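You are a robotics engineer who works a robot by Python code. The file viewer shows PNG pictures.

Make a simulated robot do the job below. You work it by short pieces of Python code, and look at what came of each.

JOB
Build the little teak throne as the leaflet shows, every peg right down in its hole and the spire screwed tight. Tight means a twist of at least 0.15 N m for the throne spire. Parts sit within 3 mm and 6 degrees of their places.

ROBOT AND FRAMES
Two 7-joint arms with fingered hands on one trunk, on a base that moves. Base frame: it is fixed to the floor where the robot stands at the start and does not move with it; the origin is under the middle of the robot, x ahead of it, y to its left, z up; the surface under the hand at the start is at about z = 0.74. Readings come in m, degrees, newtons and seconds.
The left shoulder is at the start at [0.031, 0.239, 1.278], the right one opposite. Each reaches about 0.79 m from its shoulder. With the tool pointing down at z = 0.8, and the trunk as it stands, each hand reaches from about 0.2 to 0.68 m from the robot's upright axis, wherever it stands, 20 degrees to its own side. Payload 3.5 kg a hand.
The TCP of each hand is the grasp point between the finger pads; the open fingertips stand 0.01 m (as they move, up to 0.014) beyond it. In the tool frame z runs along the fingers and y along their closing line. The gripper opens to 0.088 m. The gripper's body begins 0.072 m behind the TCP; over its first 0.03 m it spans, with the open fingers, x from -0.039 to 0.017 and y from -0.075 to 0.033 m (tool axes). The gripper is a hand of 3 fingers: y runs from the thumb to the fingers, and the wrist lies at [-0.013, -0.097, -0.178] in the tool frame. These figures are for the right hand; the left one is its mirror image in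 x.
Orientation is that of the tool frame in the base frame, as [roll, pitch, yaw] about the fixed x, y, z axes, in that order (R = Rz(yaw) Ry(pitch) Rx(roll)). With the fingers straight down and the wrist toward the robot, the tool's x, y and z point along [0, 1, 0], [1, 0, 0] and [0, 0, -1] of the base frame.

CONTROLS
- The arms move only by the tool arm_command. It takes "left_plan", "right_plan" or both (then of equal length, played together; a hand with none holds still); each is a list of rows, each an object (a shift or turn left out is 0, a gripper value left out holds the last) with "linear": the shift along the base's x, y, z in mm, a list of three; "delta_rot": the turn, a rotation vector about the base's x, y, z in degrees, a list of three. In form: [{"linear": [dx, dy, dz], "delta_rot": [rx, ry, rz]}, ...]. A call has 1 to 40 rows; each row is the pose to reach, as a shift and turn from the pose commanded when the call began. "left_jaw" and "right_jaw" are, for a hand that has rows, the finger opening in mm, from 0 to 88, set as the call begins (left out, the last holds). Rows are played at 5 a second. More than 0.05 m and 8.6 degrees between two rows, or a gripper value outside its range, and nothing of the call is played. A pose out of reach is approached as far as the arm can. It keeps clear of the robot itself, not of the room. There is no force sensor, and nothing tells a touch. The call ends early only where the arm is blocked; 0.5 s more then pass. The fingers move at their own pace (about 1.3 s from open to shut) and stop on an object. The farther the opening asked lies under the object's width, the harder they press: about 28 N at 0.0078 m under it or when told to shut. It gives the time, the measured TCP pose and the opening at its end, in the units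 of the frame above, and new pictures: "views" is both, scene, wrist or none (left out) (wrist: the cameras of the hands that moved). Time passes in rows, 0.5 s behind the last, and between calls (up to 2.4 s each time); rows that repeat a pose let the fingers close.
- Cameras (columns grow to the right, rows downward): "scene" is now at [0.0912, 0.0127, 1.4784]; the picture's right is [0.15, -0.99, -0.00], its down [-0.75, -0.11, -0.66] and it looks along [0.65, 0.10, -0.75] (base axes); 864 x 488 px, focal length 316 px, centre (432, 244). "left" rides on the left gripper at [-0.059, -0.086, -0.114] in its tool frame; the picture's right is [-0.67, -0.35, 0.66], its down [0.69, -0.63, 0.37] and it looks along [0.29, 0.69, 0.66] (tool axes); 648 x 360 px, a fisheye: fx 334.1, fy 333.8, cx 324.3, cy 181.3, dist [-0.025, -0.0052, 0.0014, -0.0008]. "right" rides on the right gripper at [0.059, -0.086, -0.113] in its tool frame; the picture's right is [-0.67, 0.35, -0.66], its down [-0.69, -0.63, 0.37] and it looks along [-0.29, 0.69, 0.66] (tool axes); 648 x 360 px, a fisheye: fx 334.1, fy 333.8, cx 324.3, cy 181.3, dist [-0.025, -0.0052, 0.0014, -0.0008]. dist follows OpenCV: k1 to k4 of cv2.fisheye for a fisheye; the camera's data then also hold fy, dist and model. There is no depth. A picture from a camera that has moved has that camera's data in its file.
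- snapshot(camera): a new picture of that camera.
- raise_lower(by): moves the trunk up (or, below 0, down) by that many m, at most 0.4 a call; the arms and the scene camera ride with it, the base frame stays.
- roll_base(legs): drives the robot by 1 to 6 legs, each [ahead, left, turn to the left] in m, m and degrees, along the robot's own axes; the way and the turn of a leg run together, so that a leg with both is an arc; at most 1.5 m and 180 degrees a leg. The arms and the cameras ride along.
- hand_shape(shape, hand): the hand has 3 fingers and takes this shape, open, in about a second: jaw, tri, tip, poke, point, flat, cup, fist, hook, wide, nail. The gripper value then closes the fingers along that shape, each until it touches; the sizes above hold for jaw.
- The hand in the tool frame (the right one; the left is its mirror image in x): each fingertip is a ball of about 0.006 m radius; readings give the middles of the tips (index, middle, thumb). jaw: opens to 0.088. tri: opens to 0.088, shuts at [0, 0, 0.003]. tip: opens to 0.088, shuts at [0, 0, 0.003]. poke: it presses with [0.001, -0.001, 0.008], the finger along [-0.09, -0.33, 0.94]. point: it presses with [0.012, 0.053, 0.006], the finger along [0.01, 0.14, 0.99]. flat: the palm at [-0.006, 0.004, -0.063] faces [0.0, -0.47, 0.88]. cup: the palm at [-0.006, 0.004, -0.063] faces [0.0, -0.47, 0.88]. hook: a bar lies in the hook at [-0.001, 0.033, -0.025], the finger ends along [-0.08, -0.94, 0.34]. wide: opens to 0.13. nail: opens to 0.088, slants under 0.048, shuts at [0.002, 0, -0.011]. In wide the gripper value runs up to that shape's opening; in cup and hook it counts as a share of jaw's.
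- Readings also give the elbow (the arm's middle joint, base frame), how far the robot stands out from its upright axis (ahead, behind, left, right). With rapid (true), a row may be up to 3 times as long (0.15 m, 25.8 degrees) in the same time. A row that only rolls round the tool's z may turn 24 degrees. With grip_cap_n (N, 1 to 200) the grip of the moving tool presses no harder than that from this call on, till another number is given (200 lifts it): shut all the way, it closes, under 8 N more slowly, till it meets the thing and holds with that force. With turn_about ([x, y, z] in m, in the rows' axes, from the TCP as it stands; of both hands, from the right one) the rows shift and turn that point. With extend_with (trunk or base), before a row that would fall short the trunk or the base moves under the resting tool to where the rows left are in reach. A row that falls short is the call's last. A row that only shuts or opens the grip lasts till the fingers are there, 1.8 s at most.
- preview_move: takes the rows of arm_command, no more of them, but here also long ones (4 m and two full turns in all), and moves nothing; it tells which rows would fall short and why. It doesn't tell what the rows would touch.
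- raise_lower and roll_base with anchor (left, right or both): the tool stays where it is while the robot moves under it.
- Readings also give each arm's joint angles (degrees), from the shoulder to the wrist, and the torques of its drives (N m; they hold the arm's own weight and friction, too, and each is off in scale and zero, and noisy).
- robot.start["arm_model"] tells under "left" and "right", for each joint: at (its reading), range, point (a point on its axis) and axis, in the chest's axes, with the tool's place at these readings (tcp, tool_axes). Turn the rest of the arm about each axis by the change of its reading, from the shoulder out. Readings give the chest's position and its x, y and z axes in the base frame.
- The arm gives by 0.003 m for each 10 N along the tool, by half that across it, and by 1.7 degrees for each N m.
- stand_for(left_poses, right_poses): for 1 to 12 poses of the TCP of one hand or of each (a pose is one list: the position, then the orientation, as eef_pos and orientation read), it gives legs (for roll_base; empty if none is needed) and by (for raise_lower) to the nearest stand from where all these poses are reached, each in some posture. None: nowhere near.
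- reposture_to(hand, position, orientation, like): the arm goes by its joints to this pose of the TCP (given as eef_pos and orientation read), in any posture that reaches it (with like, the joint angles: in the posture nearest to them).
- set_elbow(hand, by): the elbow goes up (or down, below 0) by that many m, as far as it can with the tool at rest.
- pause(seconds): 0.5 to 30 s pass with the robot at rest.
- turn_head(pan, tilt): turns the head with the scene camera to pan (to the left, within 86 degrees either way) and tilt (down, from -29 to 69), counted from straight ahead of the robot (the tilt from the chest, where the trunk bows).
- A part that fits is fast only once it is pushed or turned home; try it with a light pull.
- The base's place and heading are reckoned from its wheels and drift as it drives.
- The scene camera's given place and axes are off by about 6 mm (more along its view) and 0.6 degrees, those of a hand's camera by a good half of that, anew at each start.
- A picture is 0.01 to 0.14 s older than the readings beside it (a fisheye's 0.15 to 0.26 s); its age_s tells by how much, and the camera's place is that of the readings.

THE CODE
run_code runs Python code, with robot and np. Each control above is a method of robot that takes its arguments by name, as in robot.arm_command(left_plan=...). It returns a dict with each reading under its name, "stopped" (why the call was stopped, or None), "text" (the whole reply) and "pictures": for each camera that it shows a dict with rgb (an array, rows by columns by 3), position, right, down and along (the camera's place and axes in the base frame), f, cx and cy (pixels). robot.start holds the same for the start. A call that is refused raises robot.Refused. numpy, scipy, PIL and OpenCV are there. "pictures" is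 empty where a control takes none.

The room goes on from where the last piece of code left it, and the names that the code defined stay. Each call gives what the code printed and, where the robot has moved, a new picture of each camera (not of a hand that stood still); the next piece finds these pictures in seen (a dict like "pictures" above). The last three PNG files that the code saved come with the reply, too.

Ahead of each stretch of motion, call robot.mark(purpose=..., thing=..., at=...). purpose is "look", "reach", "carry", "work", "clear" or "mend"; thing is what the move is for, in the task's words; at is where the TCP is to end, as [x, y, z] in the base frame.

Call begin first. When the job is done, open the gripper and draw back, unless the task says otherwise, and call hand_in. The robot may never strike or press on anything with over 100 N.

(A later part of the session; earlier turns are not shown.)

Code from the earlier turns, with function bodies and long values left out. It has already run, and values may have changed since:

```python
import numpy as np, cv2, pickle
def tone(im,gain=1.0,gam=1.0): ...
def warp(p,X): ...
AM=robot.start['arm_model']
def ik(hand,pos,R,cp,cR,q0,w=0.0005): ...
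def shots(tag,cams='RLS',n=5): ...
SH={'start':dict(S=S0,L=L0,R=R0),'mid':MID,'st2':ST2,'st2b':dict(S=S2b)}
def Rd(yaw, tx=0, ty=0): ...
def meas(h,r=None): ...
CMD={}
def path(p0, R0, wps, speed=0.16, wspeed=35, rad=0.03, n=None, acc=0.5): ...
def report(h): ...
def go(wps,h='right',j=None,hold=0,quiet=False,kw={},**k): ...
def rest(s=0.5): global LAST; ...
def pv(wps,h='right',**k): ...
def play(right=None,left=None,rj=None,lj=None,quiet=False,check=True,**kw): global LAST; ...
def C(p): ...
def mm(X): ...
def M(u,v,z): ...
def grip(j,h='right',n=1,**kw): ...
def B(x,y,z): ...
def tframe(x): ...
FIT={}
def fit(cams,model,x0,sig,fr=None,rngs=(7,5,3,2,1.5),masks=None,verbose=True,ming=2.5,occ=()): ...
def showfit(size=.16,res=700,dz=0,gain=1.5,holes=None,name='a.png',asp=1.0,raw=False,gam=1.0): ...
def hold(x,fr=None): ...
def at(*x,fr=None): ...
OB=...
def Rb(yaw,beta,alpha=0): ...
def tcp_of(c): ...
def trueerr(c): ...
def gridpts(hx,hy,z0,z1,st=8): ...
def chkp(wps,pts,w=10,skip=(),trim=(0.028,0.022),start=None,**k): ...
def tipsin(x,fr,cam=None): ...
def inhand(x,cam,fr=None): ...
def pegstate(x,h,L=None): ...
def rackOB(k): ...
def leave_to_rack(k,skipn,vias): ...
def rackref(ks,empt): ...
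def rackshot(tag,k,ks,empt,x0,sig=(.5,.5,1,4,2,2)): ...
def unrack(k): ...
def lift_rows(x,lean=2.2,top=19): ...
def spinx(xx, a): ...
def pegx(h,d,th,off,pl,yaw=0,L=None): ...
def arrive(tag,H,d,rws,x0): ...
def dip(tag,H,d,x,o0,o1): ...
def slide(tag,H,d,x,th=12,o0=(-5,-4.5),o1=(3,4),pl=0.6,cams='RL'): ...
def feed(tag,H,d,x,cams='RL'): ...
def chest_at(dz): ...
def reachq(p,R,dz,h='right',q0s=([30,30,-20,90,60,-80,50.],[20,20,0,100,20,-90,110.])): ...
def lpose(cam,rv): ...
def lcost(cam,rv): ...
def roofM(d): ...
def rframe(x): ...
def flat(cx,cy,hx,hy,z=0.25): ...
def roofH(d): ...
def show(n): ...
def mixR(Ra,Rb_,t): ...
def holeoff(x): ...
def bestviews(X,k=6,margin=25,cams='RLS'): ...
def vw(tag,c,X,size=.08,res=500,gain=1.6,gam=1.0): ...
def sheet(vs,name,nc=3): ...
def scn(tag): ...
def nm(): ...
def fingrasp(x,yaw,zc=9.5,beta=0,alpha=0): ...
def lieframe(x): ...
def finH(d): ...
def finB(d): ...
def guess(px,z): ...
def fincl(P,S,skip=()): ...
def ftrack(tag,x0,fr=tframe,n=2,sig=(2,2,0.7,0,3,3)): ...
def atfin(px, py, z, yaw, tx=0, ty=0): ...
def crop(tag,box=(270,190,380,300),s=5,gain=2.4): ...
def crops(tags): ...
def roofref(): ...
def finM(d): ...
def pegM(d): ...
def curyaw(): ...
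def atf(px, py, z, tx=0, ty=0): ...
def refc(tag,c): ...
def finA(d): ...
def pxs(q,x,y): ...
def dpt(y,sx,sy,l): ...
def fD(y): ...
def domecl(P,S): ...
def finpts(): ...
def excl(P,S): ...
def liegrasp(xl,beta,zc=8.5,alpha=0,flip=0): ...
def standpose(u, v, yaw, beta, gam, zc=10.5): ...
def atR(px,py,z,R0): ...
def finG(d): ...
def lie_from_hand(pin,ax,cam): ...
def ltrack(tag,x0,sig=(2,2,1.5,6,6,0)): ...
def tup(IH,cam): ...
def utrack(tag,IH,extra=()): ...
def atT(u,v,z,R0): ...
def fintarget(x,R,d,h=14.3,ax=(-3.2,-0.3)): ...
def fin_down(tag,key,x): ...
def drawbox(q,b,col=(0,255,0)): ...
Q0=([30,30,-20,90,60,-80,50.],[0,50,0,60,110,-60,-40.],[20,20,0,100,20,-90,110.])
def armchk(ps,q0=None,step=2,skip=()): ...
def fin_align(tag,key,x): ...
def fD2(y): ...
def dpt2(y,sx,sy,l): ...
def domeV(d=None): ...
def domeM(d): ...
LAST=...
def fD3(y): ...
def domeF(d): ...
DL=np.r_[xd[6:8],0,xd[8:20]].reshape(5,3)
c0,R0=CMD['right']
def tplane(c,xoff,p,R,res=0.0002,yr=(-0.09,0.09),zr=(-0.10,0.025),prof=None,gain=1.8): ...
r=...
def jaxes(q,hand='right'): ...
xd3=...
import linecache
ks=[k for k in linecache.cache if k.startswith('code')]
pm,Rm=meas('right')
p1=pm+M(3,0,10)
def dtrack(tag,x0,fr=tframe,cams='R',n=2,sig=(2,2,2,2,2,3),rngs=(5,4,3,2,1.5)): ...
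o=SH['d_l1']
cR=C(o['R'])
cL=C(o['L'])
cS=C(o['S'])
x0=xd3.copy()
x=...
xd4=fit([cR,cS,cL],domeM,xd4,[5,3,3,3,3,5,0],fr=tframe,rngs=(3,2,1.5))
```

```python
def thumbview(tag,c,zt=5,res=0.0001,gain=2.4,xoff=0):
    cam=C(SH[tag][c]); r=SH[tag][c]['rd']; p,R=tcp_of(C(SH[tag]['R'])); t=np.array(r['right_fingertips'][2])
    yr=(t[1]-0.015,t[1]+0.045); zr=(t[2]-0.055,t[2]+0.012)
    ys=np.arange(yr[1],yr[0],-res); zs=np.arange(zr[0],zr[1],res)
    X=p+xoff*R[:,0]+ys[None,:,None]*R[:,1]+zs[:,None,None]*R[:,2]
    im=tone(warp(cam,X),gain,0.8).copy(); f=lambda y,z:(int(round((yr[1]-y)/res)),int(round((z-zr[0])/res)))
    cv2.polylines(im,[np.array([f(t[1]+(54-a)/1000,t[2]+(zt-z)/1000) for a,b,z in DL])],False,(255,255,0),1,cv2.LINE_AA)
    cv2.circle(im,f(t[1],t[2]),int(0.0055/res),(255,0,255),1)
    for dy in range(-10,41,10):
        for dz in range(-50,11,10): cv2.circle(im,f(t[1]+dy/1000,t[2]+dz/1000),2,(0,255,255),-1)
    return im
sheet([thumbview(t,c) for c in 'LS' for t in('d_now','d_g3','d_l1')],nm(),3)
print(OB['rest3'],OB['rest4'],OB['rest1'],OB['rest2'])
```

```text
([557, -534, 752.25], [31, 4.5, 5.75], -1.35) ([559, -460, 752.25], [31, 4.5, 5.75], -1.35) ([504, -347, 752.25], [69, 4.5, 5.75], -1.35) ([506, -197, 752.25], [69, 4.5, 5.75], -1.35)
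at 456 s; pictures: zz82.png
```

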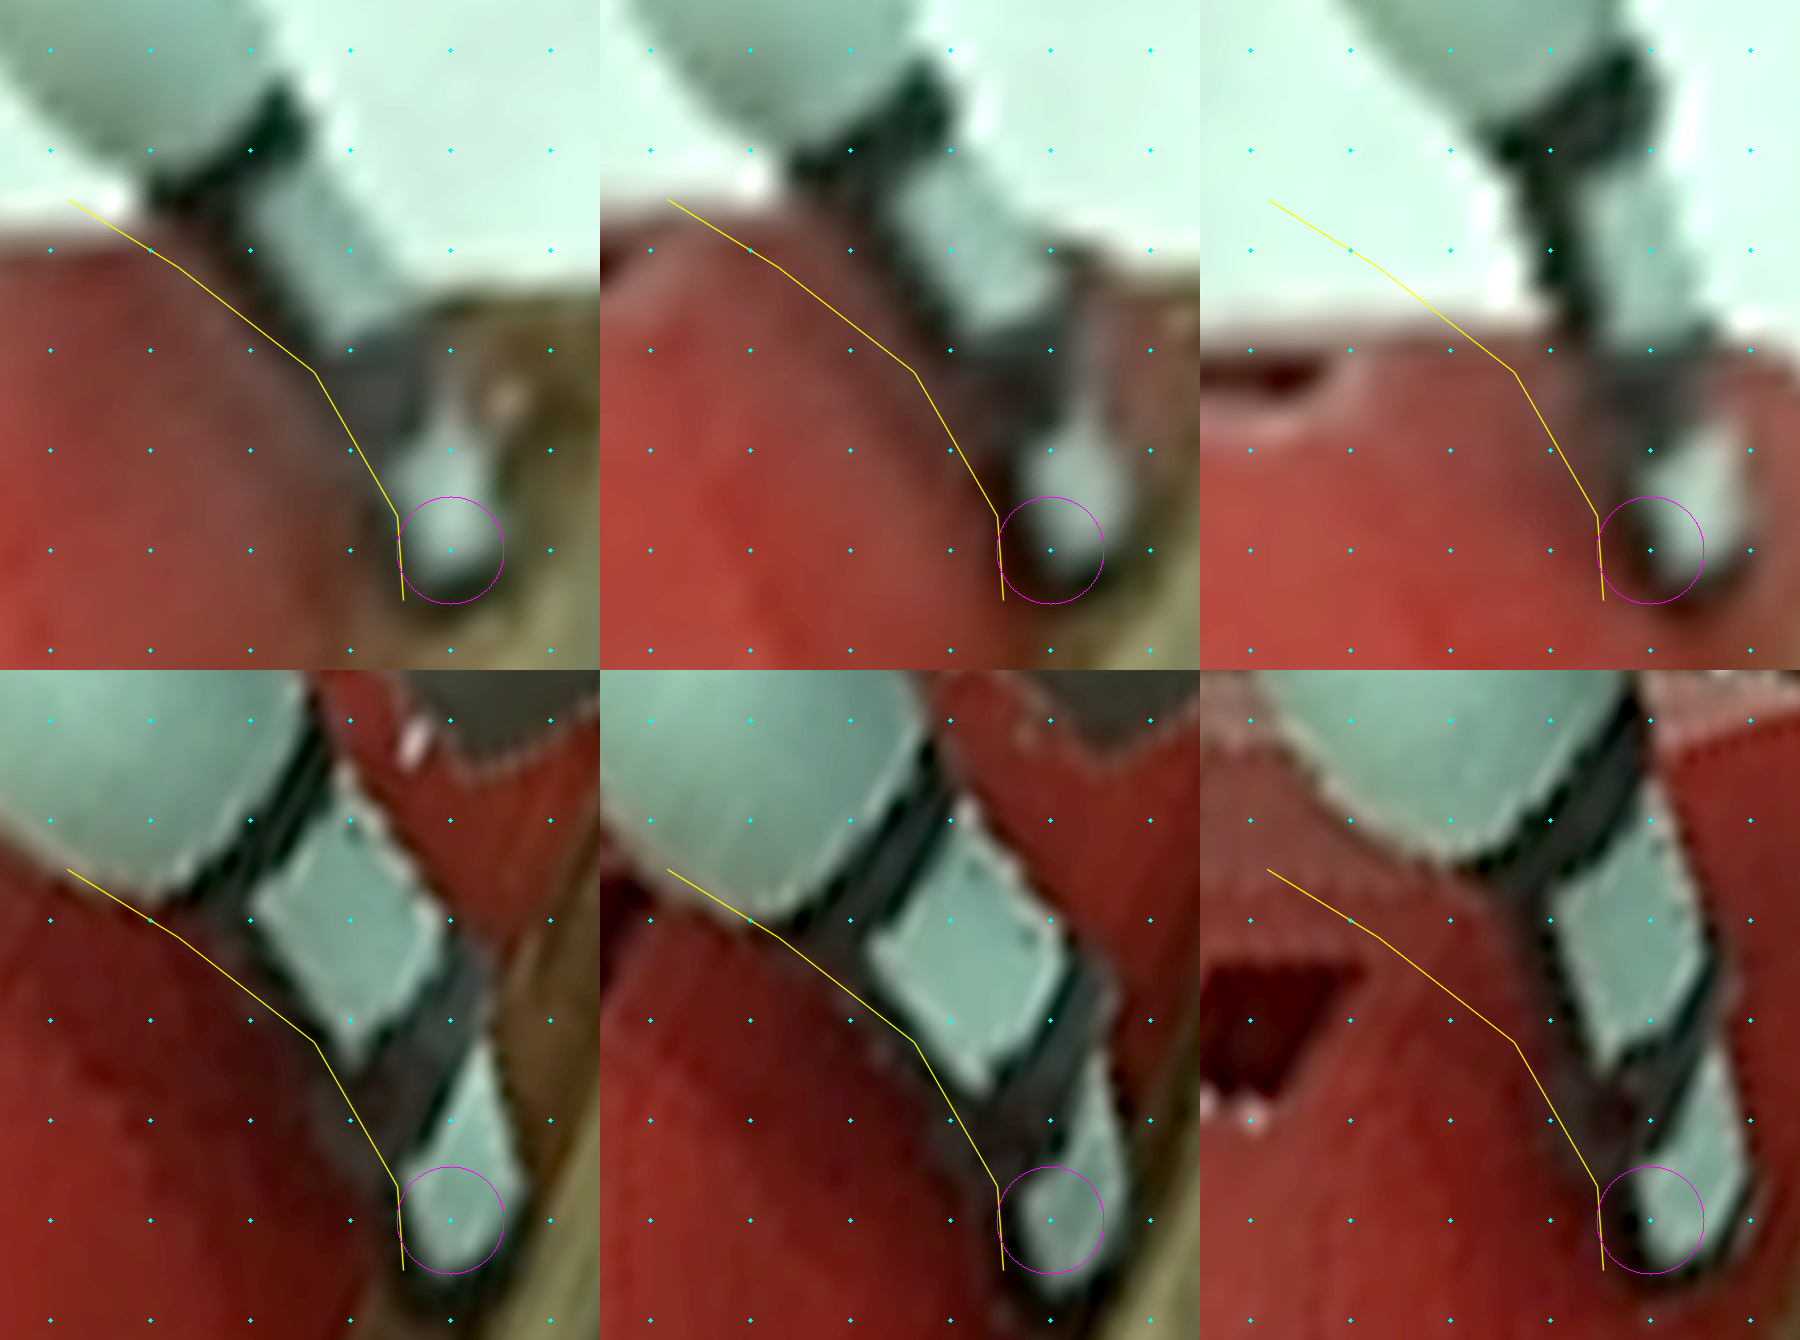

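```python
r=robot.snapshot(camera='right'); print(r['right_gripper_width'],r['right_fingertips'],mm(np.array(r['right_eef_pos'])))
c0,R0=CMD['right']; p1=c0+M(15,0,0.5)
robot.mark(purpose="mend",thing="dome",at=p1.tolist())
go([(p1,R0)],n=4); print(LAST['right_fingertips'],LAST['right_joint torques'])
x0=xd4.copy(); x0[:6]=[465,-492.6,751.8,-0.3,0,0]
o=shots('d_s','RS',2); cR=C(o['R']); cS=C(o['S'])
x=fit([cS],domeM,x0,[5,3,1,3,1,1,0],fr=tframe,rngs=(5,4,3,2,1.5)); x0[0]=x[0]+0.5
xd5=fit([cR],domeM,x0,[5,3,0.5,3,0.3,0.3,0],fr=tframe,rngs=(7,5,4,3,2,1.5)); tipsin(xd5,tframe,cR); trueerr(cR)
showfit(.22,800,20,name=nm(),raw=False,gain=2)
```

```text
Traceback (most recent call last):
  File "code294", line 1, in <module>
    r=robot.snapshot(camera='right'); print(r['right_gripper_width'],r['right_fingertips'],mm(np.array(r['right_eef_pos'])))
                                            ~^^^^^^^^^^^^^^^^^^^^^^^
KeyError: 'right_gripper_width'
at 456 s; pictures: none, as the robot has not moved
```

```python
o=shots('d_l2','RS',2); cR=C(o['R']); print(mm(tcp_of(cR)[0]))
x0=xd4.copy(); x0[:6]=[450.6,-492.6,751.8,-0.3,0,0]
x=fit([cR],domeM,x0,[5,3,0.5,3,0.3,0.3,0],fr=tframe,rngs=(5,4,3,2,1.5))
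d=np.abs(o['R']['rgb'].astype(float)-SH['d_l1']['R']['rgb']).mean(); print('picture change',d)
if abs(x[0]-450.6)<2 and d<4:
    c0,R0=CMD['right']; p1=c0+M(15,0,0.5)
    robot.mark(purpose="mend",thing="dome",at=p1.tolist())
    go([(p1,R0)],n=4); print(LAST['right_fingertips'],LAST['right_joint torques'])
    x0[:6]=[465,-492.6,751.8,-0.3,0,0]
    o=shots('d_s','RS',2); cR=C(o['R']); cS=C(o['S'])
    x=fit([cS],domeM,x0,[5,3,1,3,1,1,0],fr=tframe,rngs=(5,4,3,2,1.5)); x0[0]=x[0]+0.5
    xd5=fit([cR],domeM,x0,[5,3,0.5,3,0.3,0.3,0],fr=tframe,rngs=(7,5,4,3,2,1.5)); tipsin(xd5,tframe,cR); trueerr(cR)
showfit(.22,800,20,name=nm(),raw=False,gain=2)
```

```text
[ 456.9 -490.4  777. ]
fit [450.6, -492.59, 751.53, -0.27, 0.43, 1.05, 7.75] 
 sd [0.06, 0.04, 0.1, 0.06, 0.12, 0.13, 0.0] [(323, 0.19)]
picture change 4.921813557384545
at 456 s; pictures: zz83.png
```

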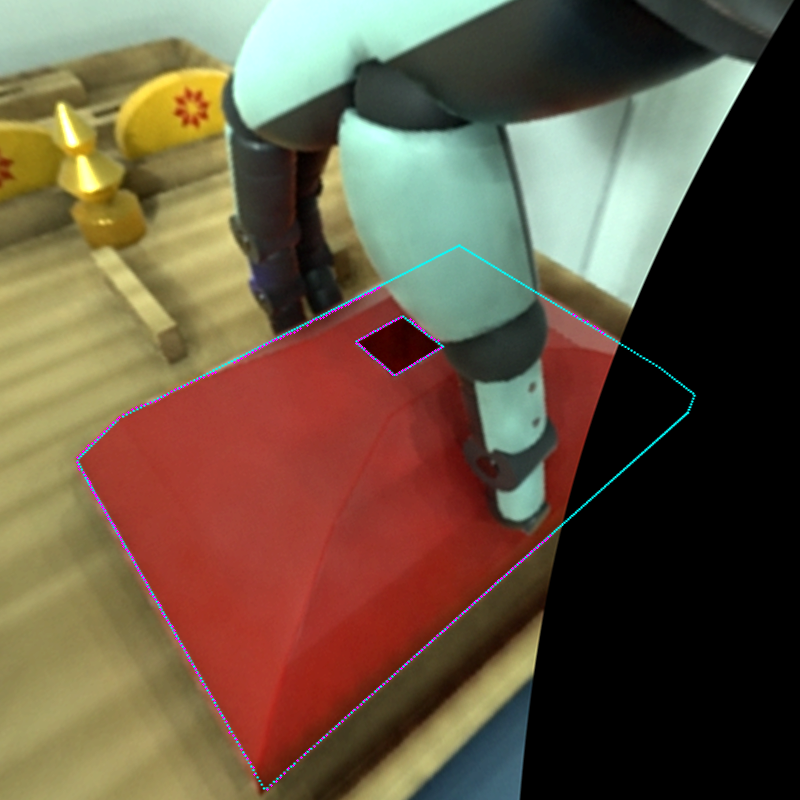

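```python
c0,R0=CMD['right']; p1=c0+M(15,0,0.0)
robot.mark(purpose="mend",thing="dome",at=p1.tolist())
go([(p1,R0)],n=4); print(LAST['right_fingertips'],LAST['right_joint torques'])
x0[:6]=[465,-492.6,751.8,-0.3,0,0]
o=shots('d_s','RS',2); cR=C(o['R']); cS=C(o['S'])
x=fit([cS],domeM,x0,[5,3,1,3,1,1,0],fr=tframe,rngs=(5,4,3,2,1.5)); x0[0]=x[0]+0.5
xd5=fit([cR],domeM,x0,[5,3,0.5,3,0.3,0.3,0],fr=tframe,rngs=(7,5,4,3,2,1.5)); tipsin(xd5,tframe,cR); trueerr(cR)
showfit(.22,800,20,name=nm(),raw=False,gain=2)
```

```text
right at [ 470.6 -491.2  776.9] err uvz [-0.1 -0.2  4.2] rot [-0.2  0.2 -0. ] w 0.0822 q [-9, 26, 67, 122, 87, -113, 27] elb [ 0.146 -0.426  0.796]
[[0.0049, 0.0402, 0.0037], [-0.0101, 0.0399, 0.0031], [0.0013, -0.0522, -0.0001]] [-1.88, 7.43, 2.66, 2.08, -0.09, 0.35, 0.04]
fit [462.58, -493.12, 751.29, -1.41, 0.23, 0.5, 7.75] 
 sd [0.48, 0.92, 0.82, 0.31, 0.43, 0.52, 0.0] [(113, 0.16)]
fit [463.28, -491.53, 752.66, -1.25, 0.79, 1.26, 7.75] 
 sd [0.06, 0.04, 0.1, 0.06, 0.11, 0.11, 0.0] [(316, 0.18)]
tips in part frame [[48.0, 6.1, 20.6], [47.6, -8.9, 21.6], [-44.5, 3.1, 24.0]]
true tcp - cmd [0.9 0.5 4. ] [-0.12  0.27  0.03]
at 457 s; pictures: scene, right, zz84.png
```

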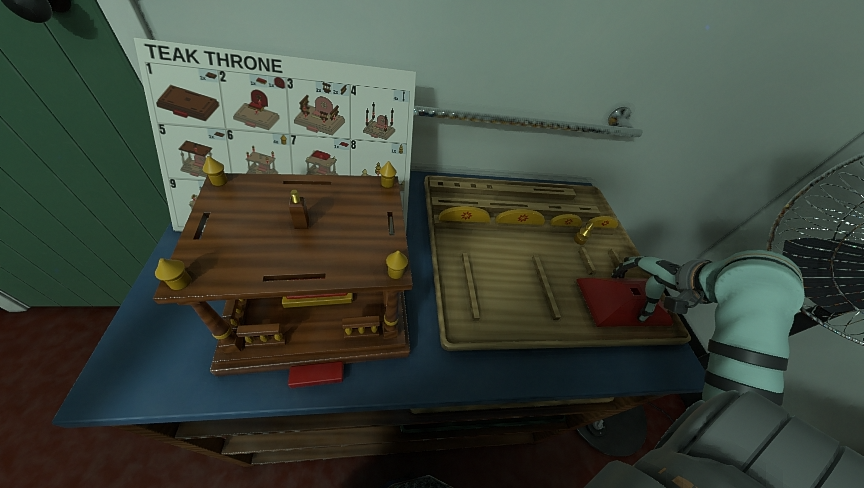

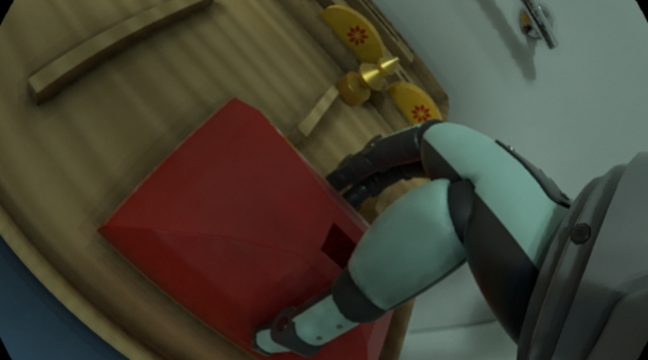

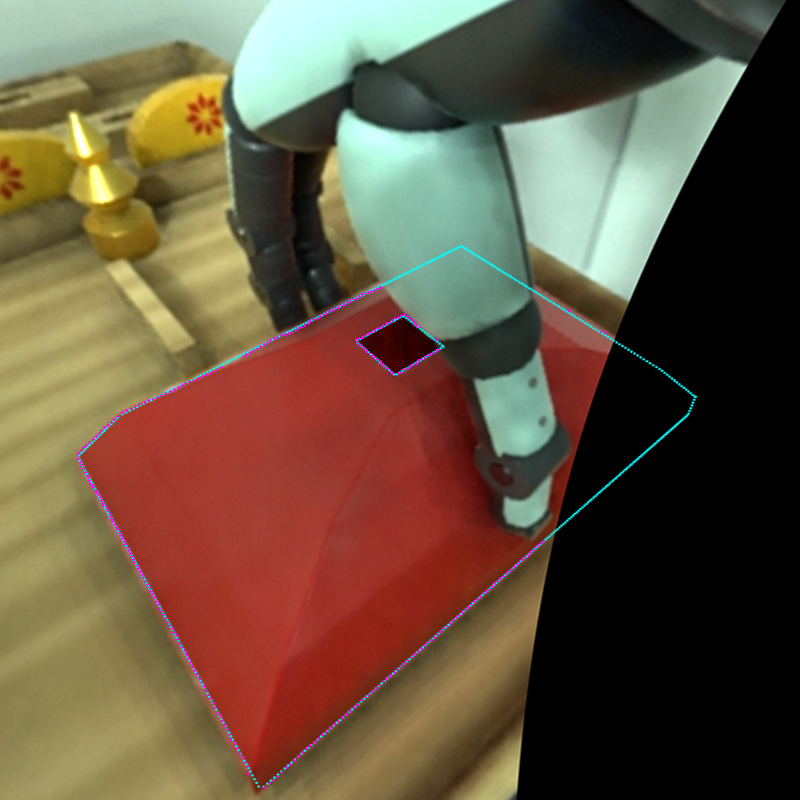

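```python
c0,R0=CMD['right']; Rg_=Rd(-1.25,2.7); pg_=M(457.2,-490.5,754.8)
print((Rg_@np.array([0,-55,0]))[2])
robot.mark(purpose="mend",thing="dome",at=pg_.tolist())
ps=[(c0+[0,0,0.001],R0),(c0+M(-1,0,1),R0)]+path(c0+M(-1,0,1),R0,[(pg_+M(2,0,9),Rg_),(pg_,Rg_)],n=6,rad=0.004)
play(right=ps,rj=114); rest(); report('right'); print(LAST['right_fingertips'],LAST['right_joint torques'])
o=shots('d_g4','RSL',3); cR=C(o['R']); cS=C(o['S']); cL=C(o['L'])
xd6=fit([cR],domeM,xd5,[5,3,0.5,3,0.3,0.3,0],fr=tframe,rngs=(5,4,3,2,1.5)); tipsin(xd6,tframe,cR); trueerr(cR)
pD,RD=tframe(xd6)
prof=np.array([pD+RD@np.array([s*a,0,z])/1000 for s,L in((1,DL),(-1,DL[::-1])) for a,b,z in L])
pt,Rt=tcp_of(cR)
sheet([tplane(cL,0,pt,Rt,prof=prof),tplane(cS,0,pt,Rt,prof=prof)],nm(),2)
```

```text
2.5908547890303395
right at [ 457.1 -490.8  755.7] err uvz [-0.1 -0.3  0.9] rot [-0.4 -0.3 -0.2] w 0.1172 q [-10, 22, 67, 122, 86, -113, 25] elb [ 0.136 -0.413  0.79 ]
right at [ 457.1 -490.9  755.7] err uvz [-0.1 -0.4  0.9] rot [-0.4 -0.3 -0.2] w 0.1172 q [-10, 22, 67, 122, 86, -113, 25] elb [ 0.136 -0.413  0.79 ]
[[0.0054, 0.0618, -0.0057], [-0.0097, 0.0642, -0.0051], [0.0003, -0.0637, -0.0072]] [-2.75, 7.79, 3.2, 3.36, 0.11, 0.29, 0.16]
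fit [462.32, -494.08, 752.42, -1.13, 0.78, 0.97, 7.75] 
 sd [0.07, 0.03, 0.11, 0.06, 0.14, 0.14, 0.0] [(288, 0.14)]
tips in part frame [[56.8, 6.5, 6.8], [59.1, -8.6, 6.4], [-68.6, 2.4, 12.2]]
true tcp - cmd [ 0.  -2.1  0.8] [-0.37  0.05 -0.29]
at 460 s; pictures: scene, right, zz85.png
```

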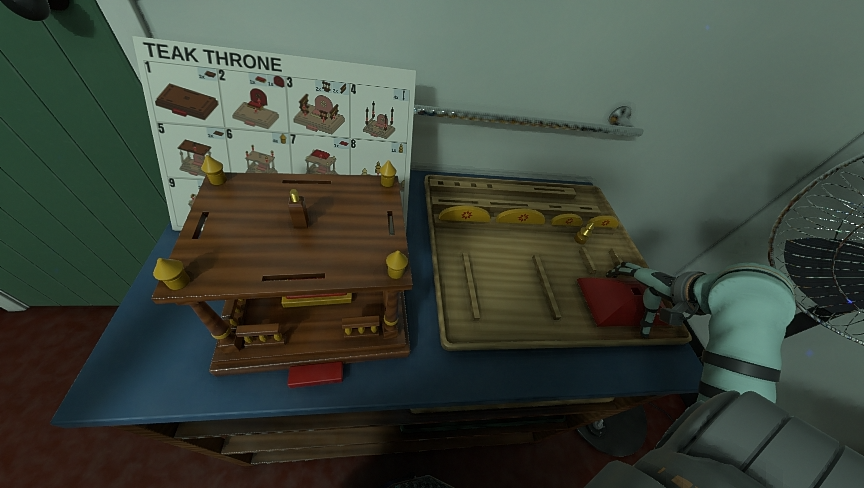

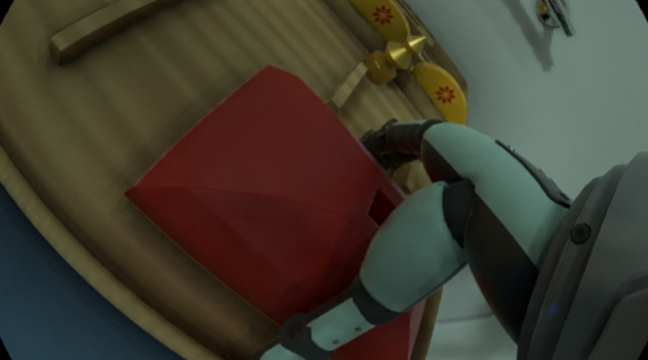

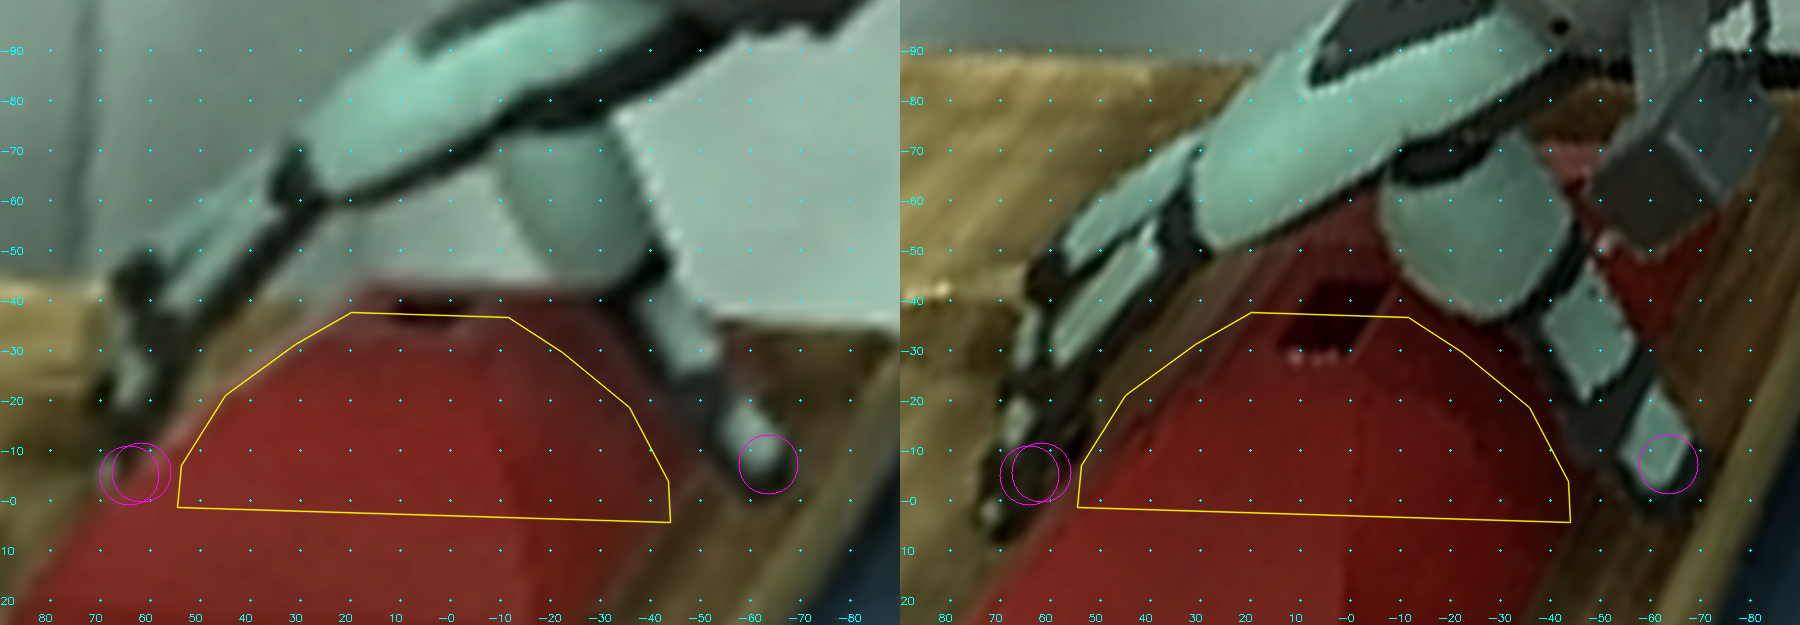

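```python
robot.mark(purpose="reach",thing="dome",at=CMD['right'][0].tolist())
grip(0,grip_cap_n=6); print(LAST['right_fingertips'],LAST['right_joint torques'])
o=shots('d_g5','RSL',3); cR=C(o['R']); cS=C(o['S']); cL=C(o['L'])
xd7=fit([cR],domeM,xd6,[5,3,0.5,3,0.3,0.3,0],fr=tframe,rngs=(6,5,4,3,2,1.5)); tipsin(xd7,tframe,cR); trueerr(cR)
def sideview(x,fr=tframe):
    pD,RD=fr(x)
    prof=np.array([pD+RD@np.array([s*a,0,z])/1000 for s,L in((1,DL),(-1,DL[::-1])) for a,b,z in L])
    pt,Rt=tcp_of(cR)
    sheet([tplane(cL,0,pt,Rt,prof=prof),tplane(cS,0,pt,Rt,prof=prof)],nm(),2)
sideview(xd7)
```

```text
right at [ 457.4 -490.8  756.2] err uvz [ 0.2 -0.3  1.4] rot [-0.5 -0.2 -0.3] w 0.0996 q [-10, 22, 67, 122, 86, -112, 25] elb [ 0.136 -0.413  0.79 ]
[[0.0048, 0.0554, -0.0017], [-0.0086, 0.0565, -0.0008], [-0.0001, -0.051, 0.0009]] [-2.84, 6.73, 3.18, 3.11, 0.11, 0.08, 0.08]
fit [460.02, -492.81, 752.37, -1.07, 0.64, 0.97, 7.75] 
 sd [0.07, 0.03, 0.13, 0.06, 0.15, 0.15, 0.0] [(260, 0.13)]
tips in part frame [[53.1, 5.9, 3.3], [54.1, -7.6, 2.6], [-53.4, 1.9, 3.9]]
true tcp - cmd [ 0.5 -0.8  1. ] [-0.4  -0.03 -0.3 ]
at 462 s; pictures: scene, right, zz86.png
```

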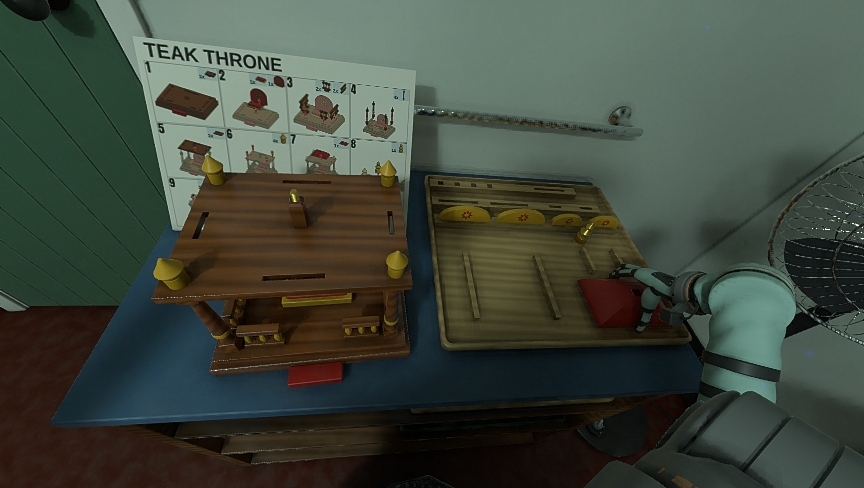

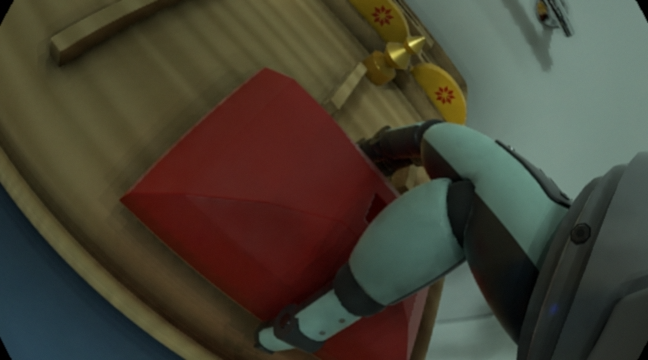

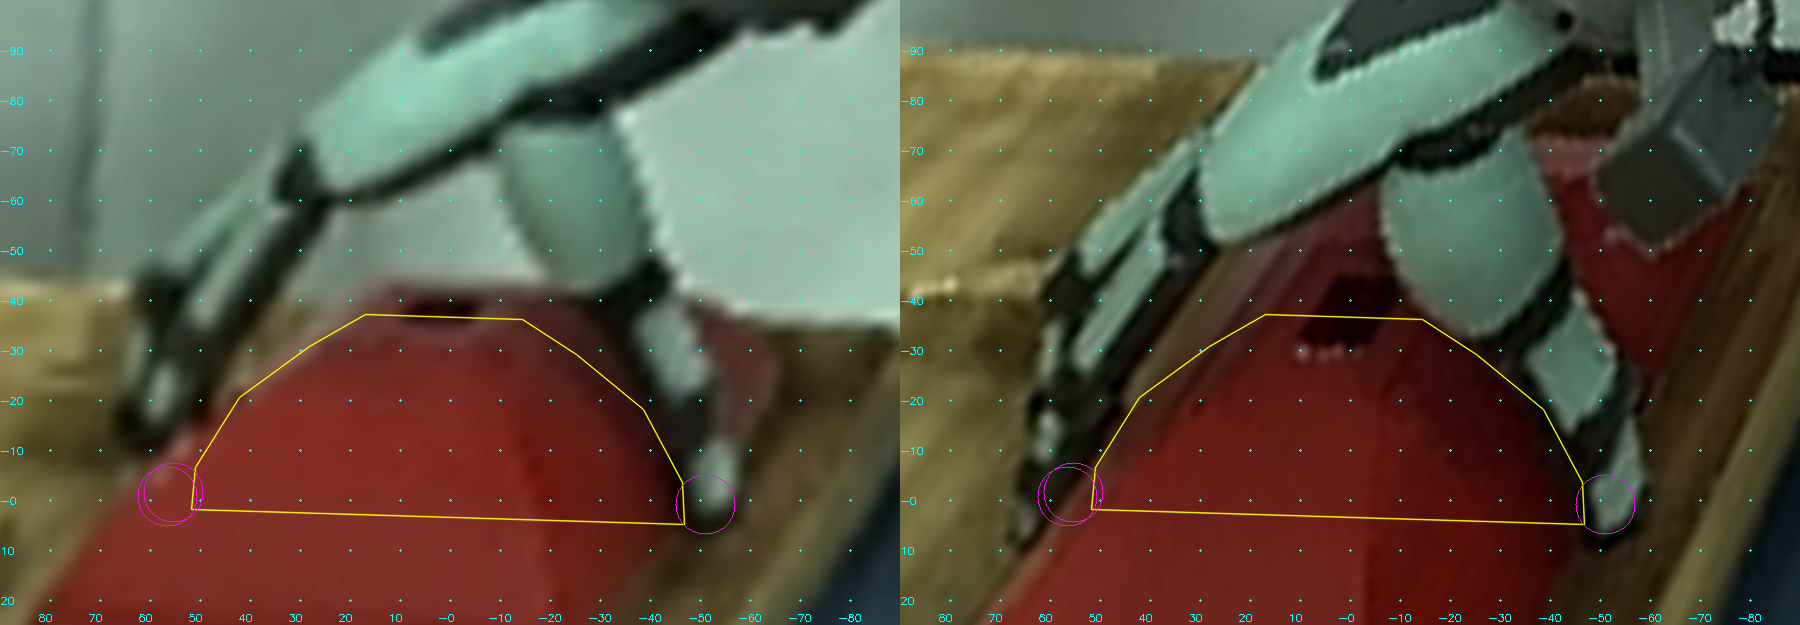

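```python
print('before',inhand(xd7,cR,tframe))
robot.mark(purpose="carry",thing="dome",at=B(0,0,163).tolist())
grip(0,grip_cap_n=200); print(LAST['right_fingertips'],LAST['right_joint torques'])
c0,R0=CMD['right']
go([(c0+M(1,0,15),R0)],n=4); print(LAST['right_fingertips'],LAST['right_joint torques'])
x0=xd7.copy(); x0[:3]+=[-1,0,14]
xd8=dtrack('d_l3',x0,cams='R',rngs=(7,5,4,3,2,1.5),sig=(3,2,3,2,2,3)); cR=C(SH['d_l3']['R']); trueerr(cR)
showfit(.22,800,20,name=nm(),raw=False,gain=2)
```

```text
before (array([-1.5,  2.5,  3.3]), array([-1.69,  1.03, -0.5 ]))
right at [ 459.3 -490.8  756.5] err uvz [ 2.1 -0.3  1.7] rot [-0.5 -0.2 -0.3] w 0.0997 q [-10, 22, 67, 123, 86, -113, 25] elb [ 0.135 -0.411  0.789]
[[0.005, 0.0549, -0.0014], [-0.0083, 0.0562, -0.0009], [0.0006, -0.0487, 0.0009]] [-3.58, 7.36, 2.52, 2.6, 0.09, 0.05, 0.11]
right at [ 458.2 -490.   771.1] err uvz [0.  0.5 1.3] rot [-0.3  0.1 -0.2] w 0.0888 q [-11, 25, 67, 123, 89, -114, 28] elb [ 0.135 -0.428  0.802]
[[0.005, 0.0549, -0.0014], [-0.0083, 0.0562, -0.0009], [0.0006, -0.0487, 0.0009]] [-2.5, 7.92, 3.76, 3.45, 0.07, 0.44, 0.14]
fit [461.09, -493.01, 765.78, -1.07, 0.01, 0.37, 7.75] 
 sd [0.07, 0.03, 0.08, 0.06, 0.12, 0.17, 0.0] [(270, 0.19)]
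inhand (array([-1.8,  3.1,  4.3]), array([-2.6 ,  0.15, -0.45]))
tips in part frame [[52.0, 6.4, 3.4], [53.2, -6.9, 2.8], [-51.6, 2.8, 5.8]]
true tcp - cmd [ 0.1 -0.6  0.5] [-0.14  0.27 -0.27]
at 464 s; pictures: scene, right, zz87.png
```

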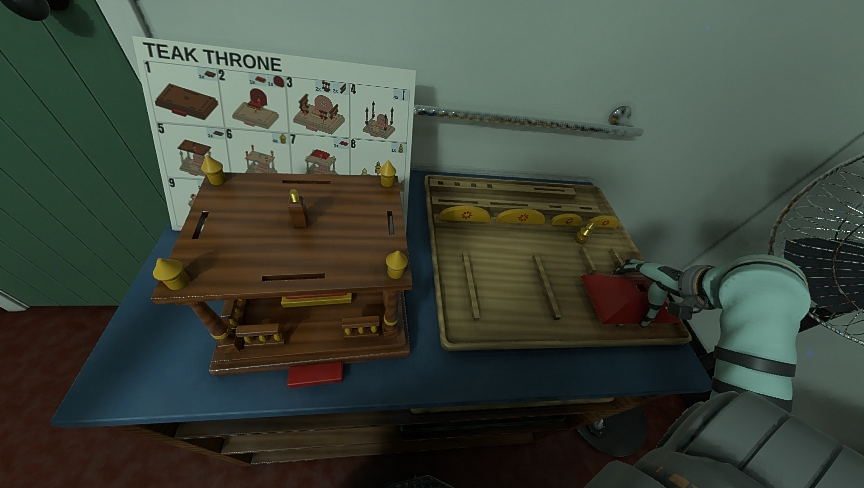

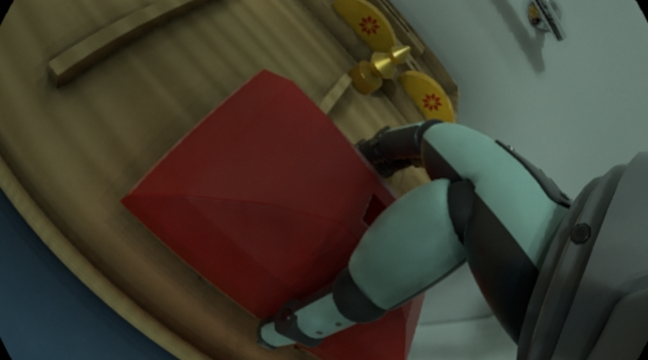

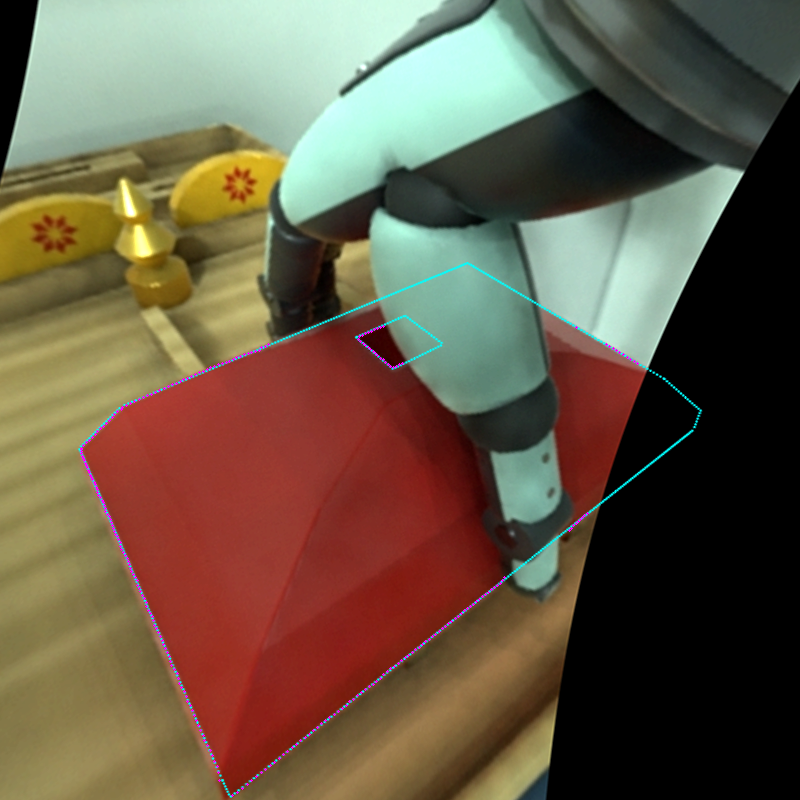

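```python
xa=dtrack('d_l4',xd8,cams='R',rngs=(3,2,1.5),sig=(3,2,3,2,2,3))
rest(2.0); report('right'); print(LAST['right_fingertips'])
xb=dtrack('d_l5',xa,cams='R',rngs=(3,2,1.5),sig=(3,2,3,2,2,3))
a,b,c=[tone(SH[t]['R']['rgb'][180:360,100:420],2.2) for t in('d_l3','d_l4','d_l5')]
sheet([cv2.resize(i,None,fx=2,fy=2,interpolation=cv2.INTER_CUBIC) for i in(a,b,c)],nm(),3)
```

```text
fit [461.09, -493.0, 765.82, -1.07, -0.01, 0.33, 7.75] 
 sd [0.07, 0.03, 0.08, 0.06, 0.12, 0.17, 0.0] [(271, 0.15)]
inhand (array([-1.8,  3.1,  4.3]), array([-2.65,  0.13, -0.46]))
tips in part frame [[52.1, 6.4, 3.3], [53.2, -6.9, 2.8], [-51.6, 2.8, 5.8]]
right at [ 458.3 -489.9  771. ] err uvz [0.1 0.6 1.2] rot [-0.3  0.1 -0.2] w 0.0887 q [-11, 25, 67, 123, 89, -114, 28] elb [ 0.135 -0.428  0.802]
[[0.005, 0.0549, -0.0014], [-0.0083, 0.0562, -0.0009], [0.0006, -0.0487, 0.0009]]
fit [461.12, -493.02, 765.67, -1.1, -0.03, 0.33, 7.75] 
 sd [0.07, 0.03, 0.08, 0.06, 0.12, 0.17, 0.0] [(274, 0.15)]
inhand (array([-1.8,  3.1,  4.4]), array([-2.63,  0.09, -0.43]))
tips in part frame [[52.0, 6.4, 3.4], [53.2, -6.9, 2.8], [-51.6, 2.8, 5.8]]
at 466 s; pictures: scene, zz88.png
```

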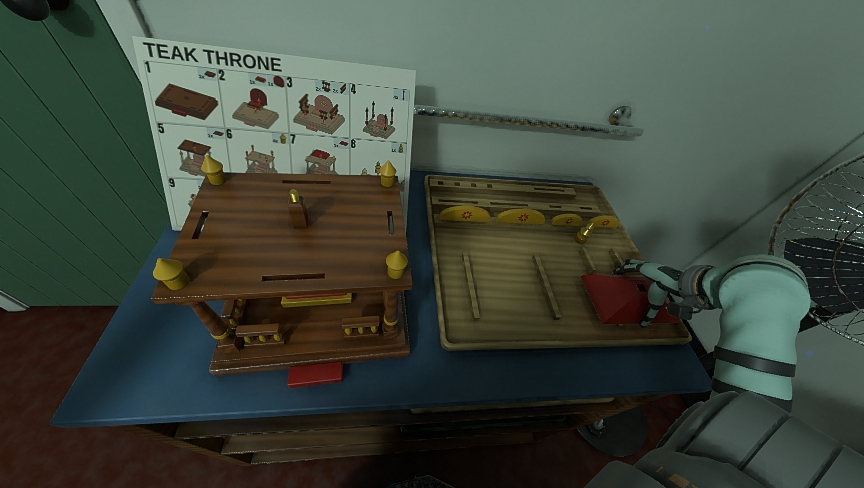

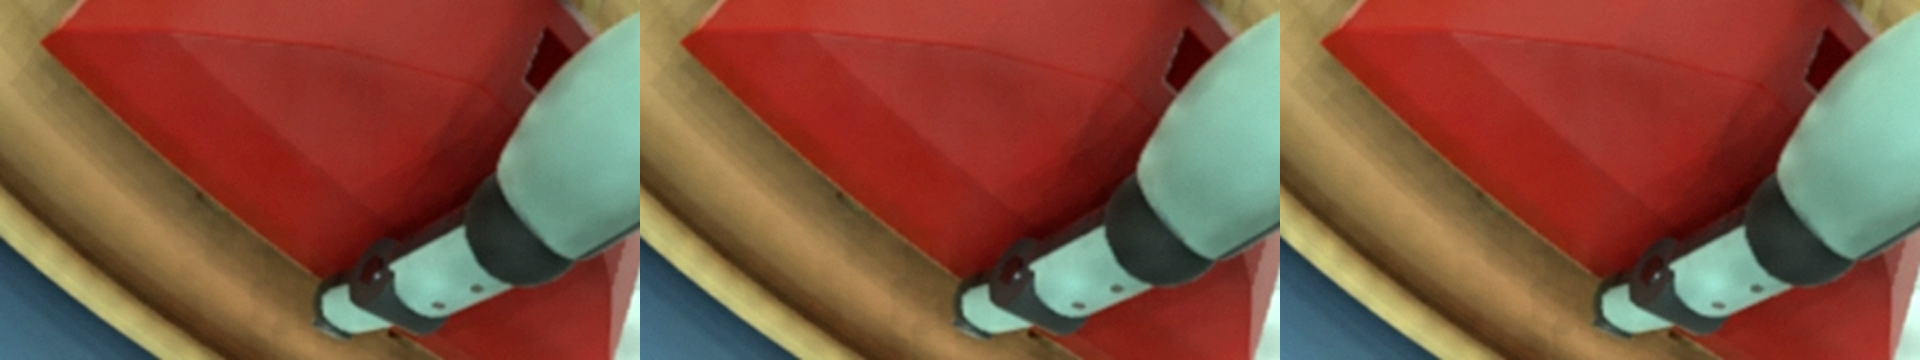

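```python
hold(xb,tframe)
c0,R0=CMD['right']; pH,RH=at(0,0,214,0); pV,RV=at(6,-30,230,0)
wps=[(c0+M(6,0,55),R0),(M(535,-430,910),mixR(R0,RH,.3)),(M(548,-290,1008),mixR(R0,RH,.6)),(M(535,-110,1016),RH),(pV,RV),(pH+[0,0,0.008],RH),(pH,RH)]
pts=np.r_[domeV()*1000,gridpts(49,77,0,8)]
chkp(wps,pts,w=96,rad=0.04,trim=(0.02,0.0))
ps=path(c0,R0,wps,speed=0.15,rad=0.04,acc=0.2); print(len(ps))
pv(wps,speed=0.15,rad=0.04,acc=0.2)
armchk(ps)
```

```text
part in tool [-2.5  3.2  4. ] [-2.4 -0.  -0.1]
hand (np.float64(12.1), 'tray', array([ 458.3, -490.5,  770.6])) part (np.float64(3.4), 'stud', array([475.6,  65. , 996.7]))
29
29 right hand would fall short: row 25, 26, 27, 28, 29 (row 25: joint 2 at its end (1 is at the shoulder); short by 0.014 m and 0.0 degrees; another posture of the arm reaches the last pose; with extend_with the robot looks for a place from which the rows are in 
arm (88, 'table', [458.7, -490.5, 774.6]) end q [-47, 145, 90, 121, 112, -93, 130] elbow [ 425.8 -315.2 1194.9] wrist [ 397.9  -29.9 1176.6]
at 466 s; pictures: scene
```

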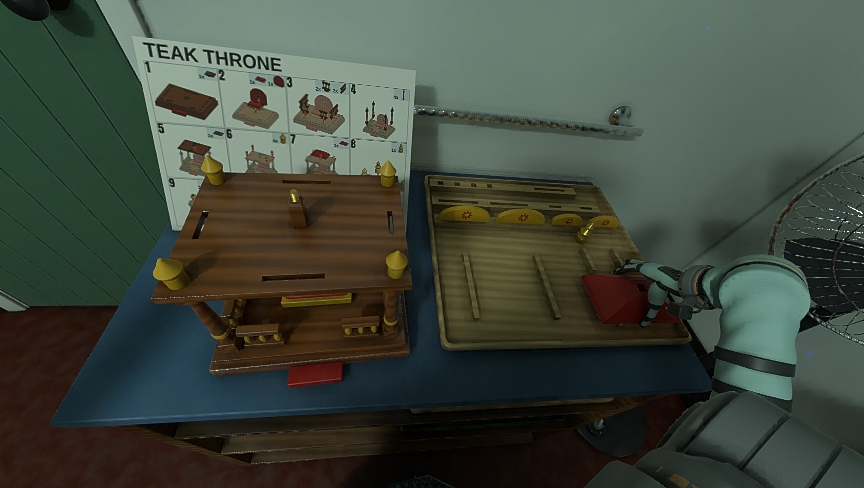

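```python
print(Q0)
def swivel(p,R,dz,q0):
    ch=chest_at(dz); q,ep,er,pts=ik('right',p,R,*ch,np.array(q0,float),w=0.001); lo,hi=np.array(AM['right']['range']).T
    return np.round(q).astype(int).tolist(),round(ep*1000,1),int(min((q-lo).min(),(hi-q).min())),mm(pts[3]).round().tolist()
for dz in(-0.22,-0.12,-0.05,0):
    print(dz,mm(chest_at(dz)[0]))
    for q0 in list(Q0)+[LAST['right_joint angles']]: print('   ',swivel(pH,RH,dz,q0))
for t in ['roof_h','f1_h']:
    pass
print([(t,np.round(SH[t]['R']['rd']['right_joint angles']).astype(int).tolist()) for t in list(SH)[-45:] if 'R' in SH[t]][::3])
```

```text
([30, 30, -20, 90, 60, -80, 50.0], [0, 50, 0, 60, 110, -60, -40.0], [20, 20, 0, 100, 20, -90, 110.0])
-0.22 [  34.4  -42.5 1052.1]
    ([119, 55, -74, 116, 123, -126, 151], np.float64(0.0), 21, [470.0, -227.0, 1169.0])
    ([121, 55, -77, 116, 122, -123, 149], np.float64(0.0), 22, [467.0, -228.0, 1176.0])
    ([68, -21, 2, 117, 22, -162, 80], np.float64(33.8), 2, [290.0, -11.0, 874.0])
    ([108, 51, -60, 116, 130, -145, 161], np.float64(0.0), 10, [483.0, -216.0, 1120.0])
-0.12 [  12.5  -52.5 1153.5]
    ([89, 46, -68, 115, 104, -129, 151], np.float64(0.0), 20, [466.0, -228.0, 1166.0])
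    ([89, 46, -68, 115, 104, -129, 151], np.float64(0.0), 21, [466.0, -228.0, 1167.0])
    ([48, -21, -3, 113, 31, -162, 89], np.float64(1.0), 2, [254.0, -52.0, 943.0])
    ([77, 39, -53, 114, 110, -152, 158], np.float64(0.0), 12, [459.0, -219.0, 1099.0])
-0.05 [  -2.8  -59.5 1224.5]
    ([33, -15, -11, 107, 23, -141, 83], np.float64(0.0), 8, [238.0, -104.0, 985.0])
    ([38, 1, -22, 107, 53, -156, 112], np.float64(0.1), 8, [300.0, -152.0, 992.0])
    ([33, -13, -12, 107, 25, -142, 85], np.float64(0.0), 9, [244.0, -108.0, 984.0])
    ([33, -18, -9, 107, 18, -137, 78], np.float64(0.0), 5, [228.0, -95.0, 987.0])
0 [ -13.7  -64.4 1275.2]
    ([26, -6, -19, 101, 26, -130, 88], np.float64(0.0), 16, [246.0, -150.0, 1026.0])
    ([26, -8, -17, 101, 23, -129, 84], np.float64(0.0), 14, [238.0, -144.0, 1025.0])
    ([27, -5, -20, 101, 27, -131, 89], np.float64(0.0), 17, [251.0, -154.0, 1026.0])
    ([24, -13, -13, 101, 15, -125, 77], np.float64(0.0), 9, [219.0, -128.0, 1025.0])
[('f1_g2', [-11, 50, 4, 62, 144, -84, -28]), ('f1_up2', [-14, 52, 5, 67, 144, -82, -25]), ('f1_l', [-6, 29, 13, 86, 95, -64, -105]), ('f1_u', [10, 50, -8, 69, 126, -87, -21]), ('f1_s2', [4, 47, -8, 83, 106, -78, -53]), ('f1_h2', [28, 55, -27, 128, 95, -83, 15]), ('f3_a', [-18, 75, 44, 74, 147, -107, -41]), ('f3_h', [92, 43, -44, 93, 102, -92, 44]), ('f3_d', [89, 42, -44, 94, 99, -90, 44]), ('f4_u', [52, 97, -60, 66, 89, -65, 93]), ('f4_i', [78, 85, -41, 121, 111, -77, 45]), ('d_g', [-10, 21, 68, 124, 86, -112, 23]), ('d_g3', [-10, 21, 68, 124, 87, -112, 23]), ('d_s', [-9, 26, 67, 122, 87, -113, 27]), ('d_l3', [-11, 25, 67, 123, 89, -114, 28])]
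at 466 s; pictures: none, as the robot has not moved
```

```python
T={'dome_h':(pH,RH),'dome_s':at(0,0,160,0),
 'spire0':(M(625,-473,765),Rd(0)),'spire45':(M(625,-473,765),Rd(45)),'spire-30':(M(625,-473,765),Rd(-30)),
 'cL1':(M(662,-209,785),Rd(-1.4)),'cL2':(M(659,-333,785),Rd(-1.4)),'cS1':(M(656,-442,780),Rd(-1.4)),'cS2':(M(654,-533,780),Rd(-1.4)),
 'F':(B(-75,0,180),Rd(2.75)),'Fb40':(B(-75,0,180),Rb(2.75,40)),'Bk':(B(75,0,180),Rd(2.75)),'Bb40':(B(75,0,180),Rb(2.75,40)),'Rs':(B(0,-105,178),Rd(92.75)),'Ls':(B(0,105,178),Rd(92.75)),
 'sp0':(B(0,0,208),Rd(0)),'sp60':(B(0,0,208),Rd(60)),'sp120':(B(0,0,208),Rd(120)),'sp150':(B(0,0,208),Rd(150)),'sp-30':(B(0,0,208),Rd(-30))}
dzs=(-0.22,-0.15,-0.1,-0.05,0,0.04)
print(' '*9,dzs)
for k,(p_,R_) in T.items(): print(k.ljust(9),[reachq(p_,R_,dz,q0s=Q0) for dz in dzs])
```

```text
(-0.22, -0.15, -0.1, -0.05, 0, 0.04)
dome_h    [' 21', ' 20', ' 22', '  8', ' 16', ' 21']
dome_s    [' 17', ' 18', ' 22', ' 15', ' 23', ' 26']
spire0    [' 50', ' 60', ' 64', ' 59', ' 39', 'x 4']
spire45   [' 57', ' 58', ' 45', ' 14', 'x32', 'x56']
spire-30  [' 44', ' 54', ' 64', ' 65', ' 47', ' 28']
cL1       [' 37', ' 47', ' 57', ' 59', ' 55', ' 41']
cL2       [' 40', ' 50', ' 59', ' 69', ' 54', ' 40']
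cS1       [' 51', ' 61', ' 70', ' 58', ' 38', 'x 4']
cS2       [' 67', ' 64', ' 53', ' 36', 'x16', 'x42']
F         ['  4', '  2', '  2', '  6', ' 15', ' 20']
Fb40      ['x34', 'x 8', '  5', ' 13', ' 22', ' 26']
Bk        ['  3', ' 19', ' 20', ' 27', ' 31', ' 31']
Bb40      [' 21', ' 26', ' 31', ' 35', ' 34', ' 33']
Rs        [' 24', ' 26', ' 30', ' 35', ' 43', ' 48']
Ls        [' 48', ' 45', ' 41', ' 37', ' 34', ' 32']
sp0       [' 16', ' 15', ' 17', '  9', ' 18', ' 22']
sp60      [' 24', ' 25', ' 28', ' 33', ' 40', ' 43']
sp120     [' 24', ' 34', ' 42', ' 48', ' 43', ' 40']
sp150     ['  2', ' 12', ' 20', ' 26', ' 26', ' 30']
sp-30     ['  2', '  2', '  2', '  2', '  3', '  7']
at 466 s; pictures: none, as the robot has not moved
```

```python
p_before=meas('right')[0]
robot.mark(purpose="carry",thing="dome",at=at(0,0,160,0)[0].tolist())
LAST=robot.raise_lower(by=0.2,anchor='left'); print(LAST['stopped'],LAST['chest position'],LAST['trunk travel left (down, up)'])
d=meas('right')[0]-p_before; print(mm(d))
CMD['right']=(CMD['right'][0]+[0,0,0.2],CMD['right'][1]); report('right'); report('left'); print(LAST['right_fingertips'])
x0=xb.copy(); x0[:3]+=mm(d)
xc=dtrack('d_up',x0,cams='R',rngs=(5,3,2,1.5),sig=(3,2,3,2,2,3))
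```

```text
None [0.0136, -0.0676, 1.2566] [-0.33, 0.124]
[  1.7  -2.7 198.6]
right at [ 460.  -492.5  969.6] err uvz [ 1.8 -2.  -0.2] rot [-0.2  0.1 -0.2] w 0.0888 q [-38, 52, 39, 115, 77, -75, 38] elb [ 0.086 -0.542  1.13 ]
left at [354.8 288.4 997.9] err uvz [ 0.4 -2.3 -1.3] rot [-0.1  0.2 -0.1] w 0.0879 q [19, 13, 14, 99, 102, -100, 2] elb [0.004 0.28  0.983]
[[0.005, 0.0549, -0.0014], [-0.0083, 0.0562, -0.0009], [-0.0007, -0.0482, 0.0006]]
fit [462.17, -494.22, 964.42, -0.82, -0.01, 0.74, 7.75] 
 sd [0.07, 0.04, 0.08, 0.06, 0.12, 0.17, 0.0] [(277, 0.17)]
inhand (array([-1.7,  3.3,  5.1]), array([-2.27,  0.1 , -0.67]))
tips in part frame [[51.9, 6.1, 4.5], [53.0, -7.2, 3.9], [-51.3, 1.6, 6.6]]
at 470 s; pictures: scene, right
```

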